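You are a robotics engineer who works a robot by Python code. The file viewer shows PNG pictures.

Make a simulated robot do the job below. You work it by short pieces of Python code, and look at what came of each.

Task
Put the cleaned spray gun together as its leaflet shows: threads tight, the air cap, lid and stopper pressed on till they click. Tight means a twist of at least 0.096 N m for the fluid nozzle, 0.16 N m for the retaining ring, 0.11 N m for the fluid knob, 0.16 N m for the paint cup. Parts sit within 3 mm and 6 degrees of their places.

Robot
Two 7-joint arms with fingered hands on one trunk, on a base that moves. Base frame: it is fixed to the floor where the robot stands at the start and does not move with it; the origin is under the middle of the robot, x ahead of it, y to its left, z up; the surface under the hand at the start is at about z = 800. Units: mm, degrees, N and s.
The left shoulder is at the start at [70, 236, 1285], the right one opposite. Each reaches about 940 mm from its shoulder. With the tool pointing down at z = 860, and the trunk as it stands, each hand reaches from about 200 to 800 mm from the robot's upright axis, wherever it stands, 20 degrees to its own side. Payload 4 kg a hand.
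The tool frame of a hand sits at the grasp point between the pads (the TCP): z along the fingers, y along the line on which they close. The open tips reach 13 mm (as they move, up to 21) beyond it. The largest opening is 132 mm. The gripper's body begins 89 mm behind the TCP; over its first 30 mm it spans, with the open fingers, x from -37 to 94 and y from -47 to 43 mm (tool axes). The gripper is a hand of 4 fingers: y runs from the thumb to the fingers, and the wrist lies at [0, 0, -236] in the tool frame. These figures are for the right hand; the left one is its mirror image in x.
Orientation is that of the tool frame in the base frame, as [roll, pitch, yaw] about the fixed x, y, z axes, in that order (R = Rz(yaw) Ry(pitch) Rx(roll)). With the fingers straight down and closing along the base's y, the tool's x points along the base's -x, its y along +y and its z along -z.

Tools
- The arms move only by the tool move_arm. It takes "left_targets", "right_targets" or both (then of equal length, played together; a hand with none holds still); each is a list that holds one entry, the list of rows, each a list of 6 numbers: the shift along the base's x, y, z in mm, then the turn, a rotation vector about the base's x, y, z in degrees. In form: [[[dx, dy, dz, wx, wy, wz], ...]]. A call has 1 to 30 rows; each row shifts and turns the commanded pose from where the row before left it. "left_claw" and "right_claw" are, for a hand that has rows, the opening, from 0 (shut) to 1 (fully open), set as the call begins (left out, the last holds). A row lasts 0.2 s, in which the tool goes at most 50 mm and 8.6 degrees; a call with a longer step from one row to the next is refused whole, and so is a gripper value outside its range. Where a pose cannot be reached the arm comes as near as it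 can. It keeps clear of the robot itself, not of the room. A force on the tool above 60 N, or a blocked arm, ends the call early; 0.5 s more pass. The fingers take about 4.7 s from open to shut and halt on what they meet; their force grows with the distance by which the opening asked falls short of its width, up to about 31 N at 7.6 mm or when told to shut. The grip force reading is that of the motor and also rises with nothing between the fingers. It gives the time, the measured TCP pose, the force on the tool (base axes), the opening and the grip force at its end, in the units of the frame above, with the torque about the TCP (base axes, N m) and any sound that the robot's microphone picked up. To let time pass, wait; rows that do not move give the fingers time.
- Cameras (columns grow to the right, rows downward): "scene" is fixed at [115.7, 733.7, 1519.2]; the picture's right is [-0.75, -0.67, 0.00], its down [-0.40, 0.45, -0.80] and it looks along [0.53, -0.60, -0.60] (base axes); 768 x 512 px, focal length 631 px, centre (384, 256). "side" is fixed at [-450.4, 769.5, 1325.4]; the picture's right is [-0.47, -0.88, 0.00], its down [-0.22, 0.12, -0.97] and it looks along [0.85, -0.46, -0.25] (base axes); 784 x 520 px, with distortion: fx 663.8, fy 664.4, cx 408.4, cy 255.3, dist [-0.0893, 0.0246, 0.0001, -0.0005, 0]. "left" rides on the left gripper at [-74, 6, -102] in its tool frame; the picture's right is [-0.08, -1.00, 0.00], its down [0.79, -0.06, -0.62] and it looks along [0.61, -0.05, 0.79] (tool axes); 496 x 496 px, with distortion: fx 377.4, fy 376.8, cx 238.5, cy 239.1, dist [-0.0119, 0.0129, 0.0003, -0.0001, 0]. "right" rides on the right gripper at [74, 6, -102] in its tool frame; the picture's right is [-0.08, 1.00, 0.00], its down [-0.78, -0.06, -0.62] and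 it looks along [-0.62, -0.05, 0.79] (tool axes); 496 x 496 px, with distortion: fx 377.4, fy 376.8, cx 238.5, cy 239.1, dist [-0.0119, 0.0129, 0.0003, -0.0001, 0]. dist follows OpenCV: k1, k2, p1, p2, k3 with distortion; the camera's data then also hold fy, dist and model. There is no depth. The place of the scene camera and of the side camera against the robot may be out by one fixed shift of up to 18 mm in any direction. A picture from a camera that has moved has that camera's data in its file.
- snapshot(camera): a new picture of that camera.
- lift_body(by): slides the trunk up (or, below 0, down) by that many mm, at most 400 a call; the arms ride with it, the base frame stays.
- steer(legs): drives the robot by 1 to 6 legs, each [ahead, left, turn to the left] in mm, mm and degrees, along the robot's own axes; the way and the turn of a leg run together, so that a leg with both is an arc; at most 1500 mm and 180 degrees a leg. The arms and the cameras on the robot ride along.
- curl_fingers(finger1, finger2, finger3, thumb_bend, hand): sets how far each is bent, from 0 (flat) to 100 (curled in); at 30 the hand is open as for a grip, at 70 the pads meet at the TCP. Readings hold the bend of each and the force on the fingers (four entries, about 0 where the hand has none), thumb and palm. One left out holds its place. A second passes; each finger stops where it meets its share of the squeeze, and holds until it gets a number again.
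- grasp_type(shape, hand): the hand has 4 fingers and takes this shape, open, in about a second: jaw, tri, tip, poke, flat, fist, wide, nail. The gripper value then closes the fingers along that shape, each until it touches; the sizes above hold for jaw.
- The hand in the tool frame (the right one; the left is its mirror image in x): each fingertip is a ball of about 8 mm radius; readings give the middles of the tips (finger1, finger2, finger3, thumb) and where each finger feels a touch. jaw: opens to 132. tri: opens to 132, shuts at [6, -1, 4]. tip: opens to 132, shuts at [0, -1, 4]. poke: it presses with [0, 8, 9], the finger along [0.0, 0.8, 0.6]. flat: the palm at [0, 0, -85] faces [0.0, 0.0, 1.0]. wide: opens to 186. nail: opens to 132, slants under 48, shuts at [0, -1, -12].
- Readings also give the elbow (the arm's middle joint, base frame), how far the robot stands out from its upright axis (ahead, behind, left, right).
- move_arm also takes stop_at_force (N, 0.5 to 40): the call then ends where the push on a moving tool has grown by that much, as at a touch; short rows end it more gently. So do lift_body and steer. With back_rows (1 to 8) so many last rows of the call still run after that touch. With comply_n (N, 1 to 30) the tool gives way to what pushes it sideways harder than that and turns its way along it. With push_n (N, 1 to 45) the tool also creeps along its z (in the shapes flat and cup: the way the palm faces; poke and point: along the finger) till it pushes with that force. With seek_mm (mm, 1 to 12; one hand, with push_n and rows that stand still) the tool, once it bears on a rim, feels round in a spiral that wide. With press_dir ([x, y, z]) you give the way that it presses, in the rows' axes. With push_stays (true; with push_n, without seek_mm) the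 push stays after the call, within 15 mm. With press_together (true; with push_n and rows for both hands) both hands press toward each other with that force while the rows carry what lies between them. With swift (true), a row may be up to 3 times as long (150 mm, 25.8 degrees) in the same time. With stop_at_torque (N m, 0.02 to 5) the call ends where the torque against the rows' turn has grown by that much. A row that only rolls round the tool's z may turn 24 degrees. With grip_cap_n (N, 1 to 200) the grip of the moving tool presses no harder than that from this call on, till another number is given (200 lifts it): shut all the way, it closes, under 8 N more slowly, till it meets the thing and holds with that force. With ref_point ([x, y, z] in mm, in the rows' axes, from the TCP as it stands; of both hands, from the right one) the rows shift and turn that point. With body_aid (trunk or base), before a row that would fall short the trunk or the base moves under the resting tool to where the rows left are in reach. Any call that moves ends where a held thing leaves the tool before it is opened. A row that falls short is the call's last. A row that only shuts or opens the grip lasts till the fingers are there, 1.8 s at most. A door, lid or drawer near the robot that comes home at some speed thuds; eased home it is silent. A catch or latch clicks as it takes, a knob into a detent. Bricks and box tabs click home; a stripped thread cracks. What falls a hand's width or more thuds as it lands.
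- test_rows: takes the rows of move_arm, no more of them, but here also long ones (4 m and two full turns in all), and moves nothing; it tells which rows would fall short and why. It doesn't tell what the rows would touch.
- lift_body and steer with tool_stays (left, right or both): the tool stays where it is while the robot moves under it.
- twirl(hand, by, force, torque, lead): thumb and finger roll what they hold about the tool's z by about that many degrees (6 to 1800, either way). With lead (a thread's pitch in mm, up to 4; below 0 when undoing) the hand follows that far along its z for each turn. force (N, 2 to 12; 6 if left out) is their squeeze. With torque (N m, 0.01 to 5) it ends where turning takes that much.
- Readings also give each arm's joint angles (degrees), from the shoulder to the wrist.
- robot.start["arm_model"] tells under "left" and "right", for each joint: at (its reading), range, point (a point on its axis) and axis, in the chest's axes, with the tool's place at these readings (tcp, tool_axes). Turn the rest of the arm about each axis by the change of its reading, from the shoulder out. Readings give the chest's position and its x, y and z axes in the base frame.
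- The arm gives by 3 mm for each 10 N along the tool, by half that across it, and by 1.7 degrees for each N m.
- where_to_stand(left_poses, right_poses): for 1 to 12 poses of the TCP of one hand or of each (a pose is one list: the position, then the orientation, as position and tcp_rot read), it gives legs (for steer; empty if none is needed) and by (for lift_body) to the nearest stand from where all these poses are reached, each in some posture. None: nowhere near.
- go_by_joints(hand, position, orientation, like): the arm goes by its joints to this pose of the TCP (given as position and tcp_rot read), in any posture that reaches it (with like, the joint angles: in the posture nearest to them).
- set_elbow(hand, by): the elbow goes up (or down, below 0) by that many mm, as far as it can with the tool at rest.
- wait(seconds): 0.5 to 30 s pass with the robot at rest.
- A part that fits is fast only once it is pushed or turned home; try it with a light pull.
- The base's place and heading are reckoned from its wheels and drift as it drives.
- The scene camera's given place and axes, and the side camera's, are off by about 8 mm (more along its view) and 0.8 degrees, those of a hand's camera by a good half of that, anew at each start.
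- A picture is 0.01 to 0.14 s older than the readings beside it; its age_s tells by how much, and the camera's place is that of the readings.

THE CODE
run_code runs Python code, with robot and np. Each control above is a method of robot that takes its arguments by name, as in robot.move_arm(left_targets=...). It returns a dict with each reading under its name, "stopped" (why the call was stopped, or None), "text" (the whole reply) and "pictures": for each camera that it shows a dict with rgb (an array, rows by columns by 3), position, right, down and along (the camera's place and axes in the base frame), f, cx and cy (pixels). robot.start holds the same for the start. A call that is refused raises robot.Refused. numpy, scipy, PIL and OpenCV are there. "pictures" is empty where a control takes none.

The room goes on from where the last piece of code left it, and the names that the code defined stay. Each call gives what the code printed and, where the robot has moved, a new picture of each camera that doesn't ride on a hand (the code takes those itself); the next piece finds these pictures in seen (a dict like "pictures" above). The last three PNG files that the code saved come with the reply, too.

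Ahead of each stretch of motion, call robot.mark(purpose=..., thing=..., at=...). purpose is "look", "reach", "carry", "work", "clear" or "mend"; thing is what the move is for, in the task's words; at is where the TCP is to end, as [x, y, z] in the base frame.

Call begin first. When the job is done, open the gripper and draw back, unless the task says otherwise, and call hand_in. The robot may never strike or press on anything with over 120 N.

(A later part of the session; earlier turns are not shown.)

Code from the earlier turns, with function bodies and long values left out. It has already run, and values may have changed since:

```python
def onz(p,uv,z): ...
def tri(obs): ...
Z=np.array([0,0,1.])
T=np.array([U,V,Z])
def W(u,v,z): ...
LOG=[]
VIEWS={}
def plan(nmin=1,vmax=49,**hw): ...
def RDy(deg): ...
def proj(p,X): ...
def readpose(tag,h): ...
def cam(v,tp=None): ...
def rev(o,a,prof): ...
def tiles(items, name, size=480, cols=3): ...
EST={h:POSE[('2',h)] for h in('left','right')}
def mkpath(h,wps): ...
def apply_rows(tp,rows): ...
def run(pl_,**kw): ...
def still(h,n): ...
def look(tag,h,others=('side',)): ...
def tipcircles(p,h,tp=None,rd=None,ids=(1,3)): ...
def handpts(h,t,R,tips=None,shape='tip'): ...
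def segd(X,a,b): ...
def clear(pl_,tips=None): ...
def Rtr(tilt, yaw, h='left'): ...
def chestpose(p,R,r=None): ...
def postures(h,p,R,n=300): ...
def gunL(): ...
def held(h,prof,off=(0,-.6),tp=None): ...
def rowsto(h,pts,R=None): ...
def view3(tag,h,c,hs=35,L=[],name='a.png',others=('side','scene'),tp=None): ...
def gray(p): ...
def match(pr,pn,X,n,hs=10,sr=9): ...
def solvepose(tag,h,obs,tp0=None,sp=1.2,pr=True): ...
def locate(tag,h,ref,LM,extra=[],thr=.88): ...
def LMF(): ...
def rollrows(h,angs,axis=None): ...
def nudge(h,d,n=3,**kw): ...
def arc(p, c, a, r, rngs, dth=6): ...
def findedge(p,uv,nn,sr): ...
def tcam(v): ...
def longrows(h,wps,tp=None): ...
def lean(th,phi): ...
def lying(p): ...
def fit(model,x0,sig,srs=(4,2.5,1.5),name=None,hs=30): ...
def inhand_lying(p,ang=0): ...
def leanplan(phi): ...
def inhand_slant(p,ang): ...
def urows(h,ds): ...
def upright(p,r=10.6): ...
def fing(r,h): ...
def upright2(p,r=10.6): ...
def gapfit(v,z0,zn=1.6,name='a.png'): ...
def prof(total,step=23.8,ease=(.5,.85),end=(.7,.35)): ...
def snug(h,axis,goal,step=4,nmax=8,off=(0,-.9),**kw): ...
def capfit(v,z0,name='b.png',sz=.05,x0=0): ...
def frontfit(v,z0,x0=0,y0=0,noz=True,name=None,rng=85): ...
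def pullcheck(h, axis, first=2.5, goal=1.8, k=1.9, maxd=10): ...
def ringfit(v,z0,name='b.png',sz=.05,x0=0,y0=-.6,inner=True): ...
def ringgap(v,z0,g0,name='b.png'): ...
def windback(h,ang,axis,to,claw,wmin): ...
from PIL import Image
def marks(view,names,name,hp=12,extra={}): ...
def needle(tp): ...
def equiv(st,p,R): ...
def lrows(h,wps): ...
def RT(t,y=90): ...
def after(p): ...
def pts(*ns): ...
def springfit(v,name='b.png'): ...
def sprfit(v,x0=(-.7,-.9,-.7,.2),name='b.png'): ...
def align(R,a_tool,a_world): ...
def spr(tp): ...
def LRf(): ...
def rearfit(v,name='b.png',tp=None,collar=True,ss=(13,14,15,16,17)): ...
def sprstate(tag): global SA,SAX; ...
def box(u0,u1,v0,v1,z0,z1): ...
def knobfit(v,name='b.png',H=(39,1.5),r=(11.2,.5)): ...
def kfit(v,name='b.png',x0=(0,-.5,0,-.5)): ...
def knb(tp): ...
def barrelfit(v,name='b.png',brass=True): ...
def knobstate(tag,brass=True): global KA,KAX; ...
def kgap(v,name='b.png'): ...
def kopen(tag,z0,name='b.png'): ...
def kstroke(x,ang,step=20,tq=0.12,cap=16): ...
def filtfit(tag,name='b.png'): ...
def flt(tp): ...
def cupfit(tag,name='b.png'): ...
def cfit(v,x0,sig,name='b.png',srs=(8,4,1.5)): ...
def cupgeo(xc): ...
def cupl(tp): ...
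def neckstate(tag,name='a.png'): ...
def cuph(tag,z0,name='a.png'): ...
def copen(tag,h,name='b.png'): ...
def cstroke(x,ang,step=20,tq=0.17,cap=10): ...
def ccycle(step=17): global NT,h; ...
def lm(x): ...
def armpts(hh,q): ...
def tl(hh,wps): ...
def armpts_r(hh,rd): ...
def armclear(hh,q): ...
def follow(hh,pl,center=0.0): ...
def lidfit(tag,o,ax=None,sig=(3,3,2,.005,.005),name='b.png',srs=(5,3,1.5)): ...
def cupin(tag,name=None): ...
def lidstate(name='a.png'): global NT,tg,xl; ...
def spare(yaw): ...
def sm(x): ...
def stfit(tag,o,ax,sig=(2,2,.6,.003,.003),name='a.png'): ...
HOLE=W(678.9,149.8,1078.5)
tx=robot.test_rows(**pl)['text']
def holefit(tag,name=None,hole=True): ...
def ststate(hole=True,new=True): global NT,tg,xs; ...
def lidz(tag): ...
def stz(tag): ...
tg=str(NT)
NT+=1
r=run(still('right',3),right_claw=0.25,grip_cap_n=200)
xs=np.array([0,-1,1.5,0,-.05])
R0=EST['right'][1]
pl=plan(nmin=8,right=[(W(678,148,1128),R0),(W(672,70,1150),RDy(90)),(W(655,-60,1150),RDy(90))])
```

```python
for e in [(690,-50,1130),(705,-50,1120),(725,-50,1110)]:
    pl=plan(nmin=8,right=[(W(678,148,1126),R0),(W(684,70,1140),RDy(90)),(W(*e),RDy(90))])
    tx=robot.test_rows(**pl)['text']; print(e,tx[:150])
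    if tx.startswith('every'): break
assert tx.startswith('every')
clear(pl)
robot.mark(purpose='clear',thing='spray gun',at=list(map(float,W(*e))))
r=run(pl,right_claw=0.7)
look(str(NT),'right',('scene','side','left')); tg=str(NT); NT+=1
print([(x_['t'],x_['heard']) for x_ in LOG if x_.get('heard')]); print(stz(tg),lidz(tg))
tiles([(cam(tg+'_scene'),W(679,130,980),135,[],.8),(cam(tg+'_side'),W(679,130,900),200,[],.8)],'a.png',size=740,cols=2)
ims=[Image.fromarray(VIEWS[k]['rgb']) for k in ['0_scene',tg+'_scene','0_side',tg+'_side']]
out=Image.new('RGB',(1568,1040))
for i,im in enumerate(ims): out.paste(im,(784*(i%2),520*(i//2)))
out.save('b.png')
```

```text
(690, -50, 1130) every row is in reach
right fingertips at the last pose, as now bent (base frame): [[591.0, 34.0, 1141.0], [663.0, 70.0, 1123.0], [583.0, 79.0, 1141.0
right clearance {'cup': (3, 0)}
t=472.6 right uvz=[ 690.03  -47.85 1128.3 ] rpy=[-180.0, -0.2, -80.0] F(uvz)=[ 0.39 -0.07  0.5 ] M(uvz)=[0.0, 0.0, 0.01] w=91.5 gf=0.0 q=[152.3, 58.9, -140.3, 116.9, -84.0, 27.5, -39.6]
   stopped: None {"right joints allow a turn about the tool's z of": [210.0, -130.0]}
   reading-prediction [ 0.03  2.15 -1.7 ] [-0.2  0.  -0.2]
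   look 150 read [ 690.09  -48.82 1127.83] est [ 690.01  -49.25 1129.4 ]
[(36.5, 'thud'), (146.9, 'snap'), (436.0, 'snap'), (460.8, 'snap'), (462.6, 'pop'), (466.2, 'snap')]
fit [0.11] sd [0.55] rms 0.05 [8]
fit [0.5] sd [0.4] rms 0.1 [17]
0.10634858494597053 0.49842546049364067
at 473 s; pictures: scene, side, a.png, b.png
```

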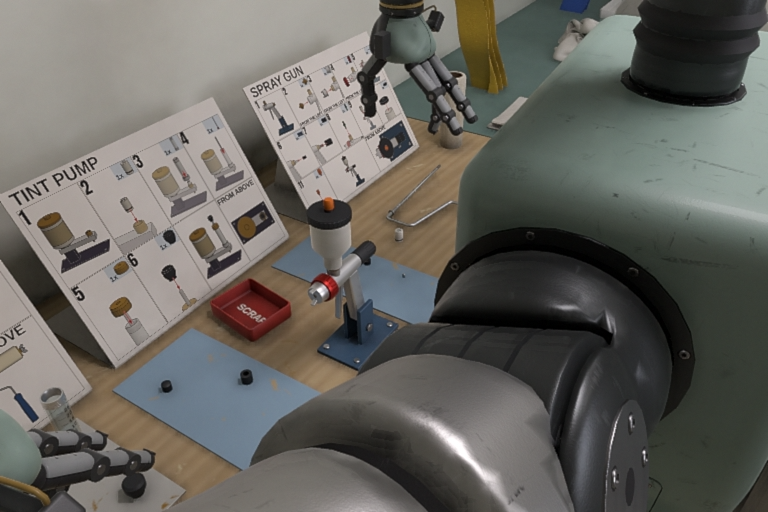

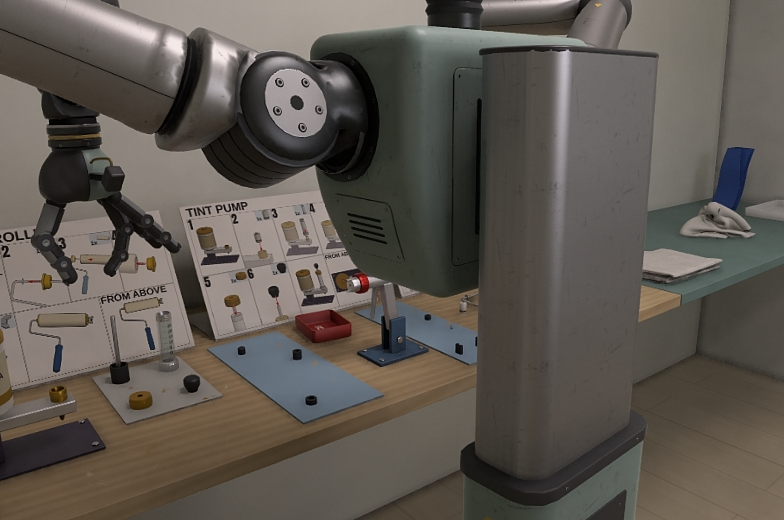

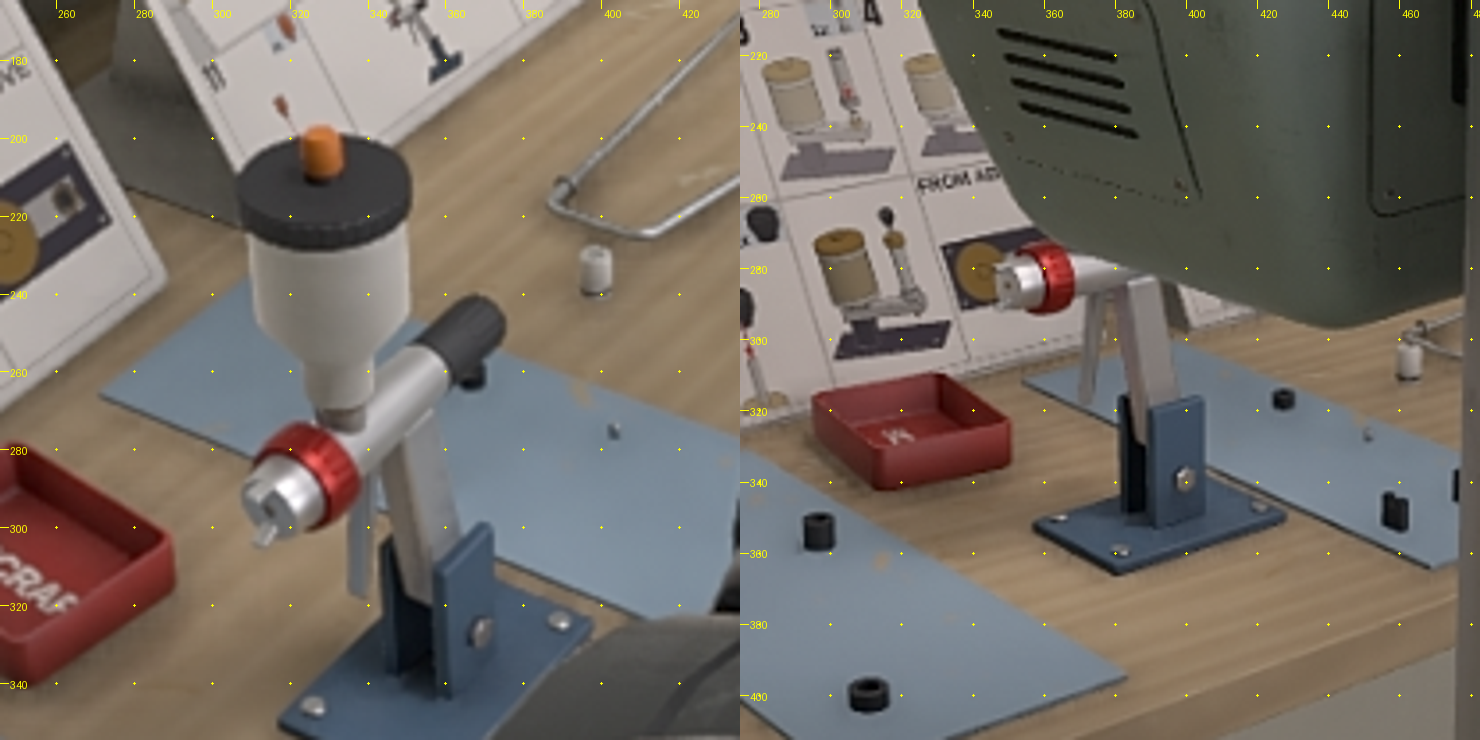

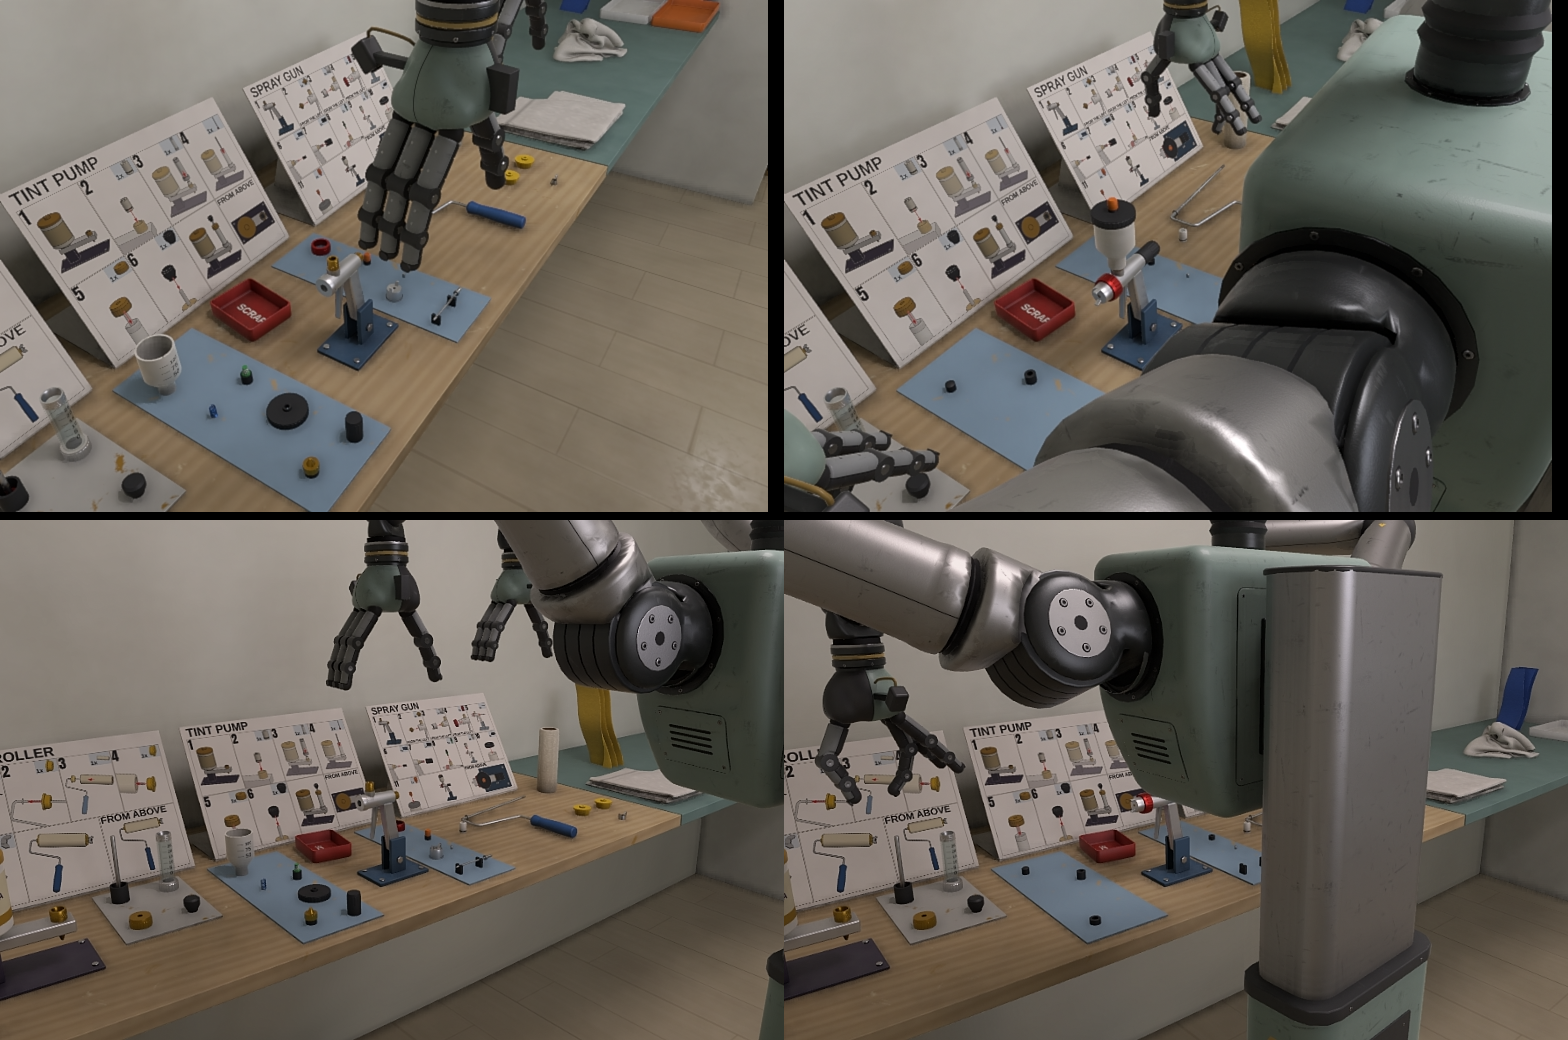

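```python
p=cam('71_right'); pin=onz(p,(314,60),808) if True else None
print(T@np.ravel(pin)); pin=np.ravel(pin)
def near(c,n=8,side=None):
    L=[]
    for k in VIEWS:
        p=cam(k); d=(c-np.array(p['position']))@np.array(p['along'])
        if d>30:
            uv=np.ravel(proj(p,c)); H_,W_=p['rgb'].shape[:2]
            if 15<uv[0]<W_-15 and 15<uv[1]<H_-15: L.append((round(d),k))
    L.sort(); return L[:n]
L=near(pin,8); print(L)
blue=np.ravel(onz(cam('0_scene'),(212,411),812)); Lb=near(blue,60); print(T@blue,Lb[:12])
tiles([(cam(k),pin,22,[],.7) for d,k in L[:6]]+[(cam('0_side'),pin,45,[],.7),(cam('0_scene'),pin,45,[],.7)]+[(cam(k),blue,22,[],.7) for d,k in Lb[:4]],'a.png',size=370,cols=4)
lf=np.ravel(tri([(cam('0_side'),(440,232)),(cam(tg+'_scene'),(330,122))])[0]) if True else None
print(T@lf,near(lf,25))
```

```text
[701.05 -77.23 808.  ]
[(130, '136_right'), (130, '137_right'), (130, '138_right'), (144, '41_left'), (146, '40_left'), (154, '135_right'), (166, '42_left'), (177, '39_left')]
[764.48 337.98 812.  ] [(130, '75_right'), (131, '74_right'), (136, '102_right'), (138, '103_right'), (157, '73_right'), (158, '101_right'), (160, '76_right'), (162, '127_right'), (163, '126_right'), (163, '128_right'), (172, '104_right'), (180, '125_right')]
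[1070.47 -362.63  912.52] [(559, '1_right'), (609, '116_right'), (610, '132_right'), (611, '133_right'), (611, '134_right'), (612, '131_right'), (613, '118_right'), (613, '120_right'), (619, '130_right'), (623, '129_right'), (629, '10_left'), (725, '0_right'), (791, '61_left'), (792, '60_left'), (804, '36_left'), (807, '45_left'), (808, '46_left'), (809, '44_left'), (823, '43_left'), (840, '20_left'), (840, '22_left'), (842, '21_left'), (847, '19_left'), (910, '63_left'), (910, '64_left')]
at 473 s; pictures: a.png
```

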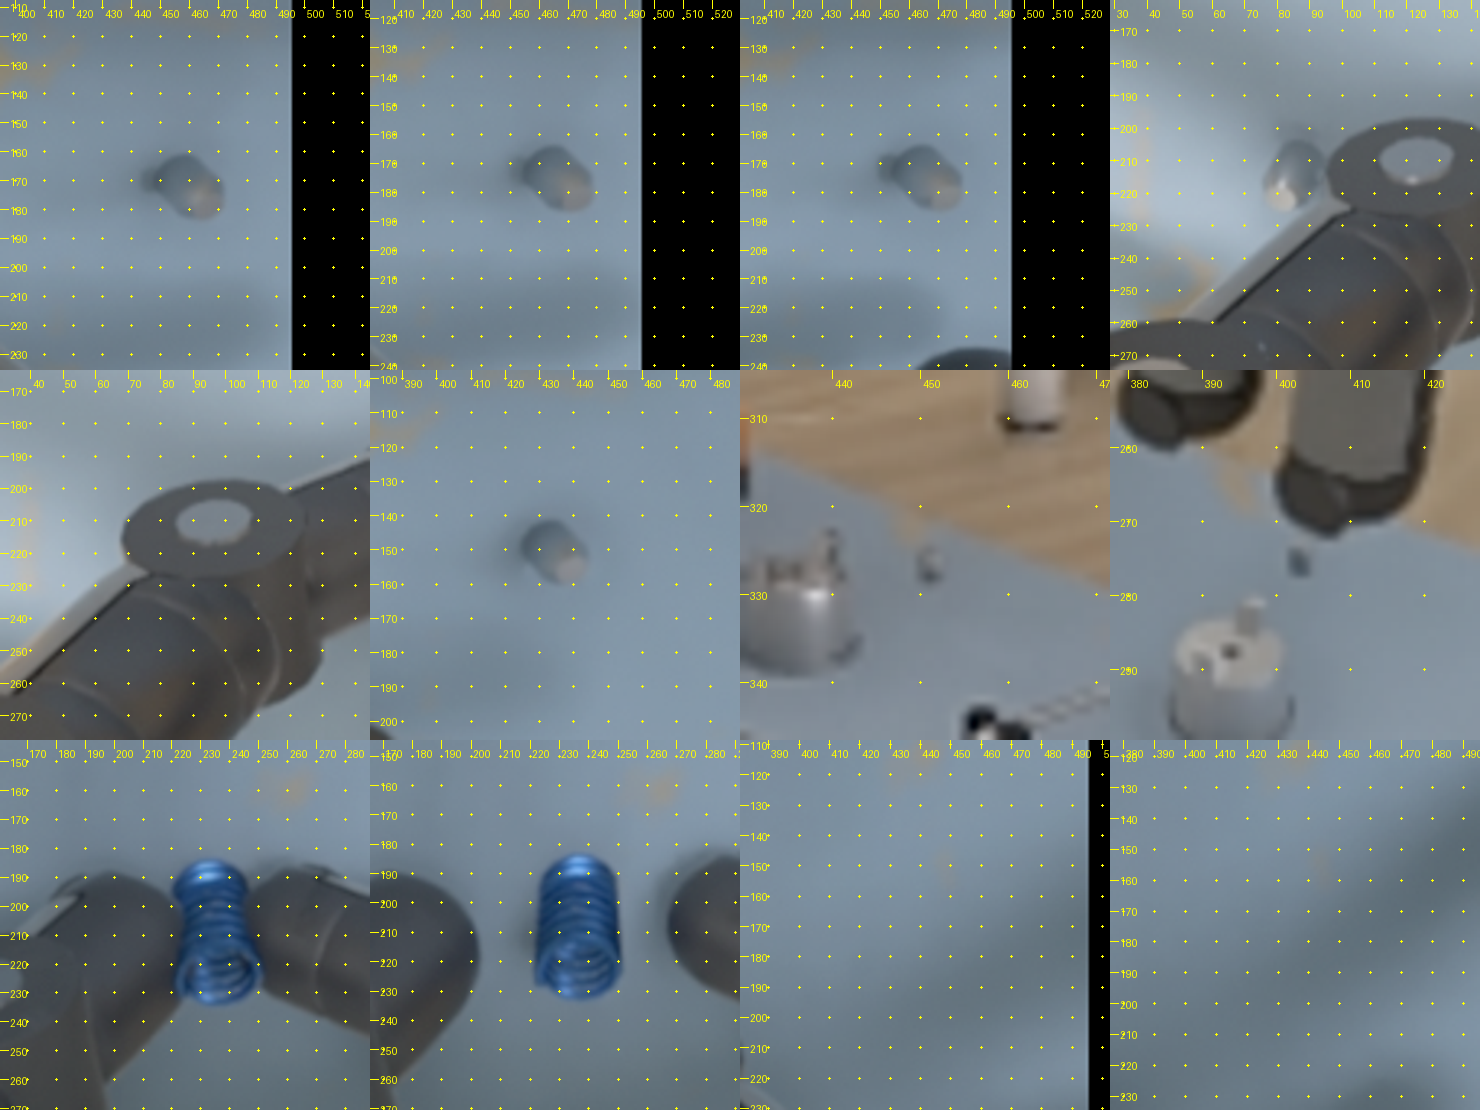

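```python
tiles([(cam(k),lf,230,[],1.0) for k in ['1_right','134_right','10_left','0_right','61_left','45_left']],'a.png',size=520,cols=3)
import glob,os; print(sorted(glob.glob('*.png')))
```

```text
['a.png', 'b.png', 'c.png', 'left0.png', 'right0.png', 'scene0.png', 'side0.png']
at 473 s; pictures: a.png
```

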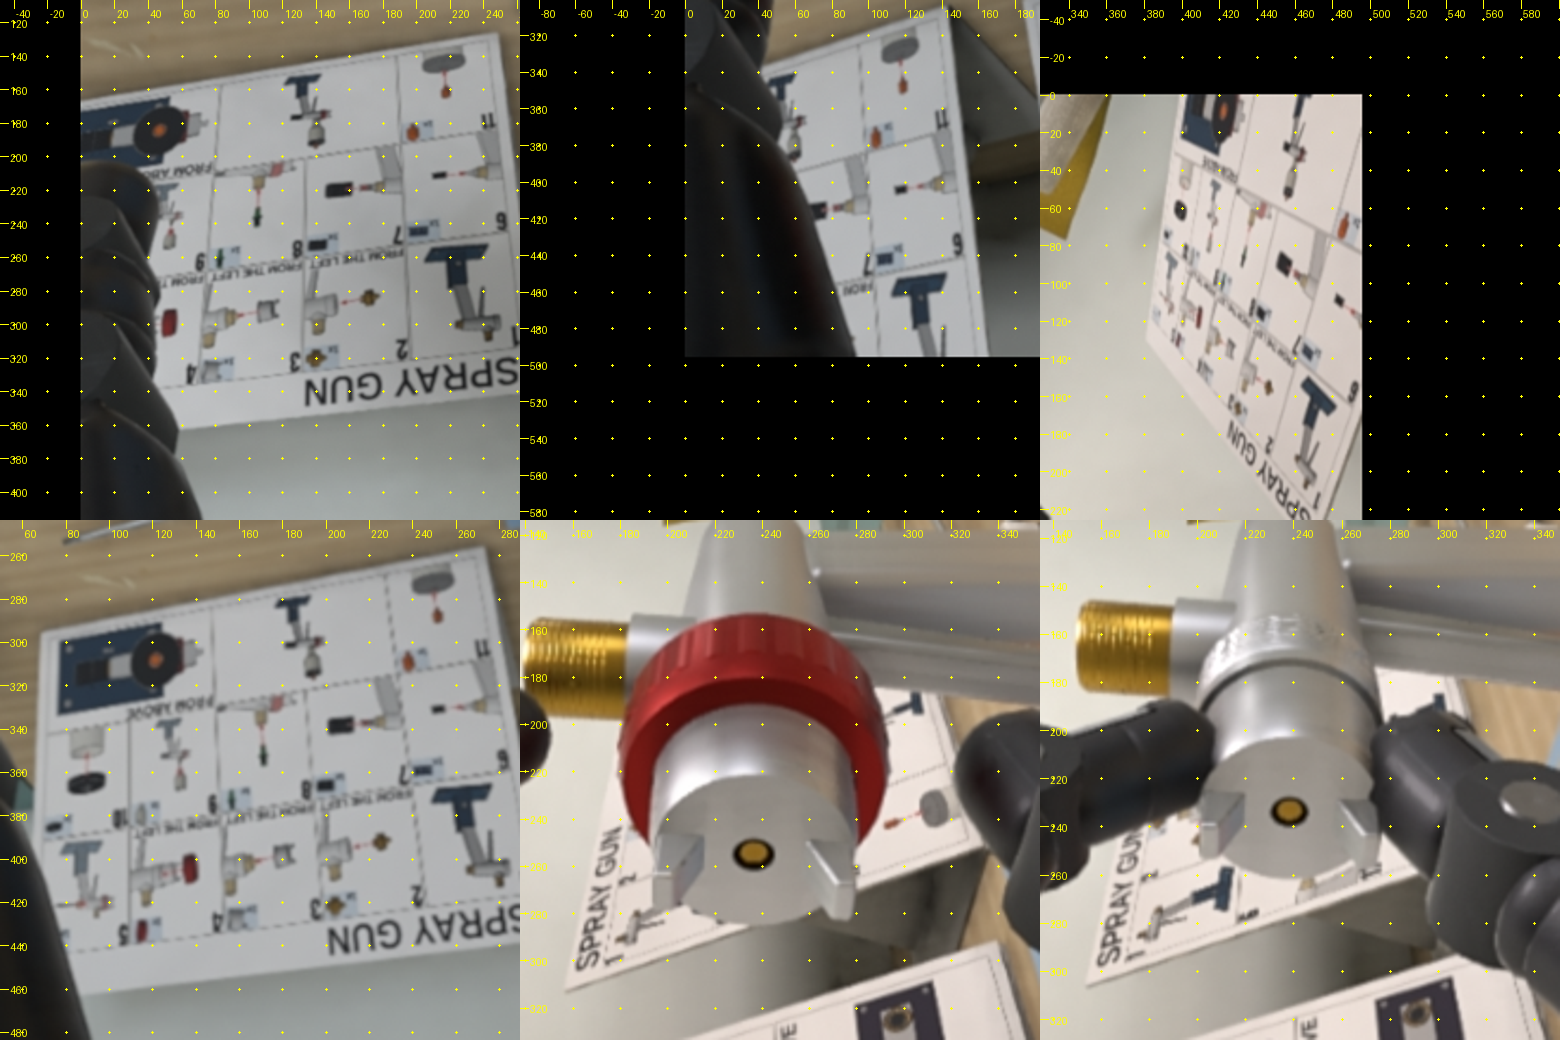

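Request:
hand_in()

```text
Handed in.
```

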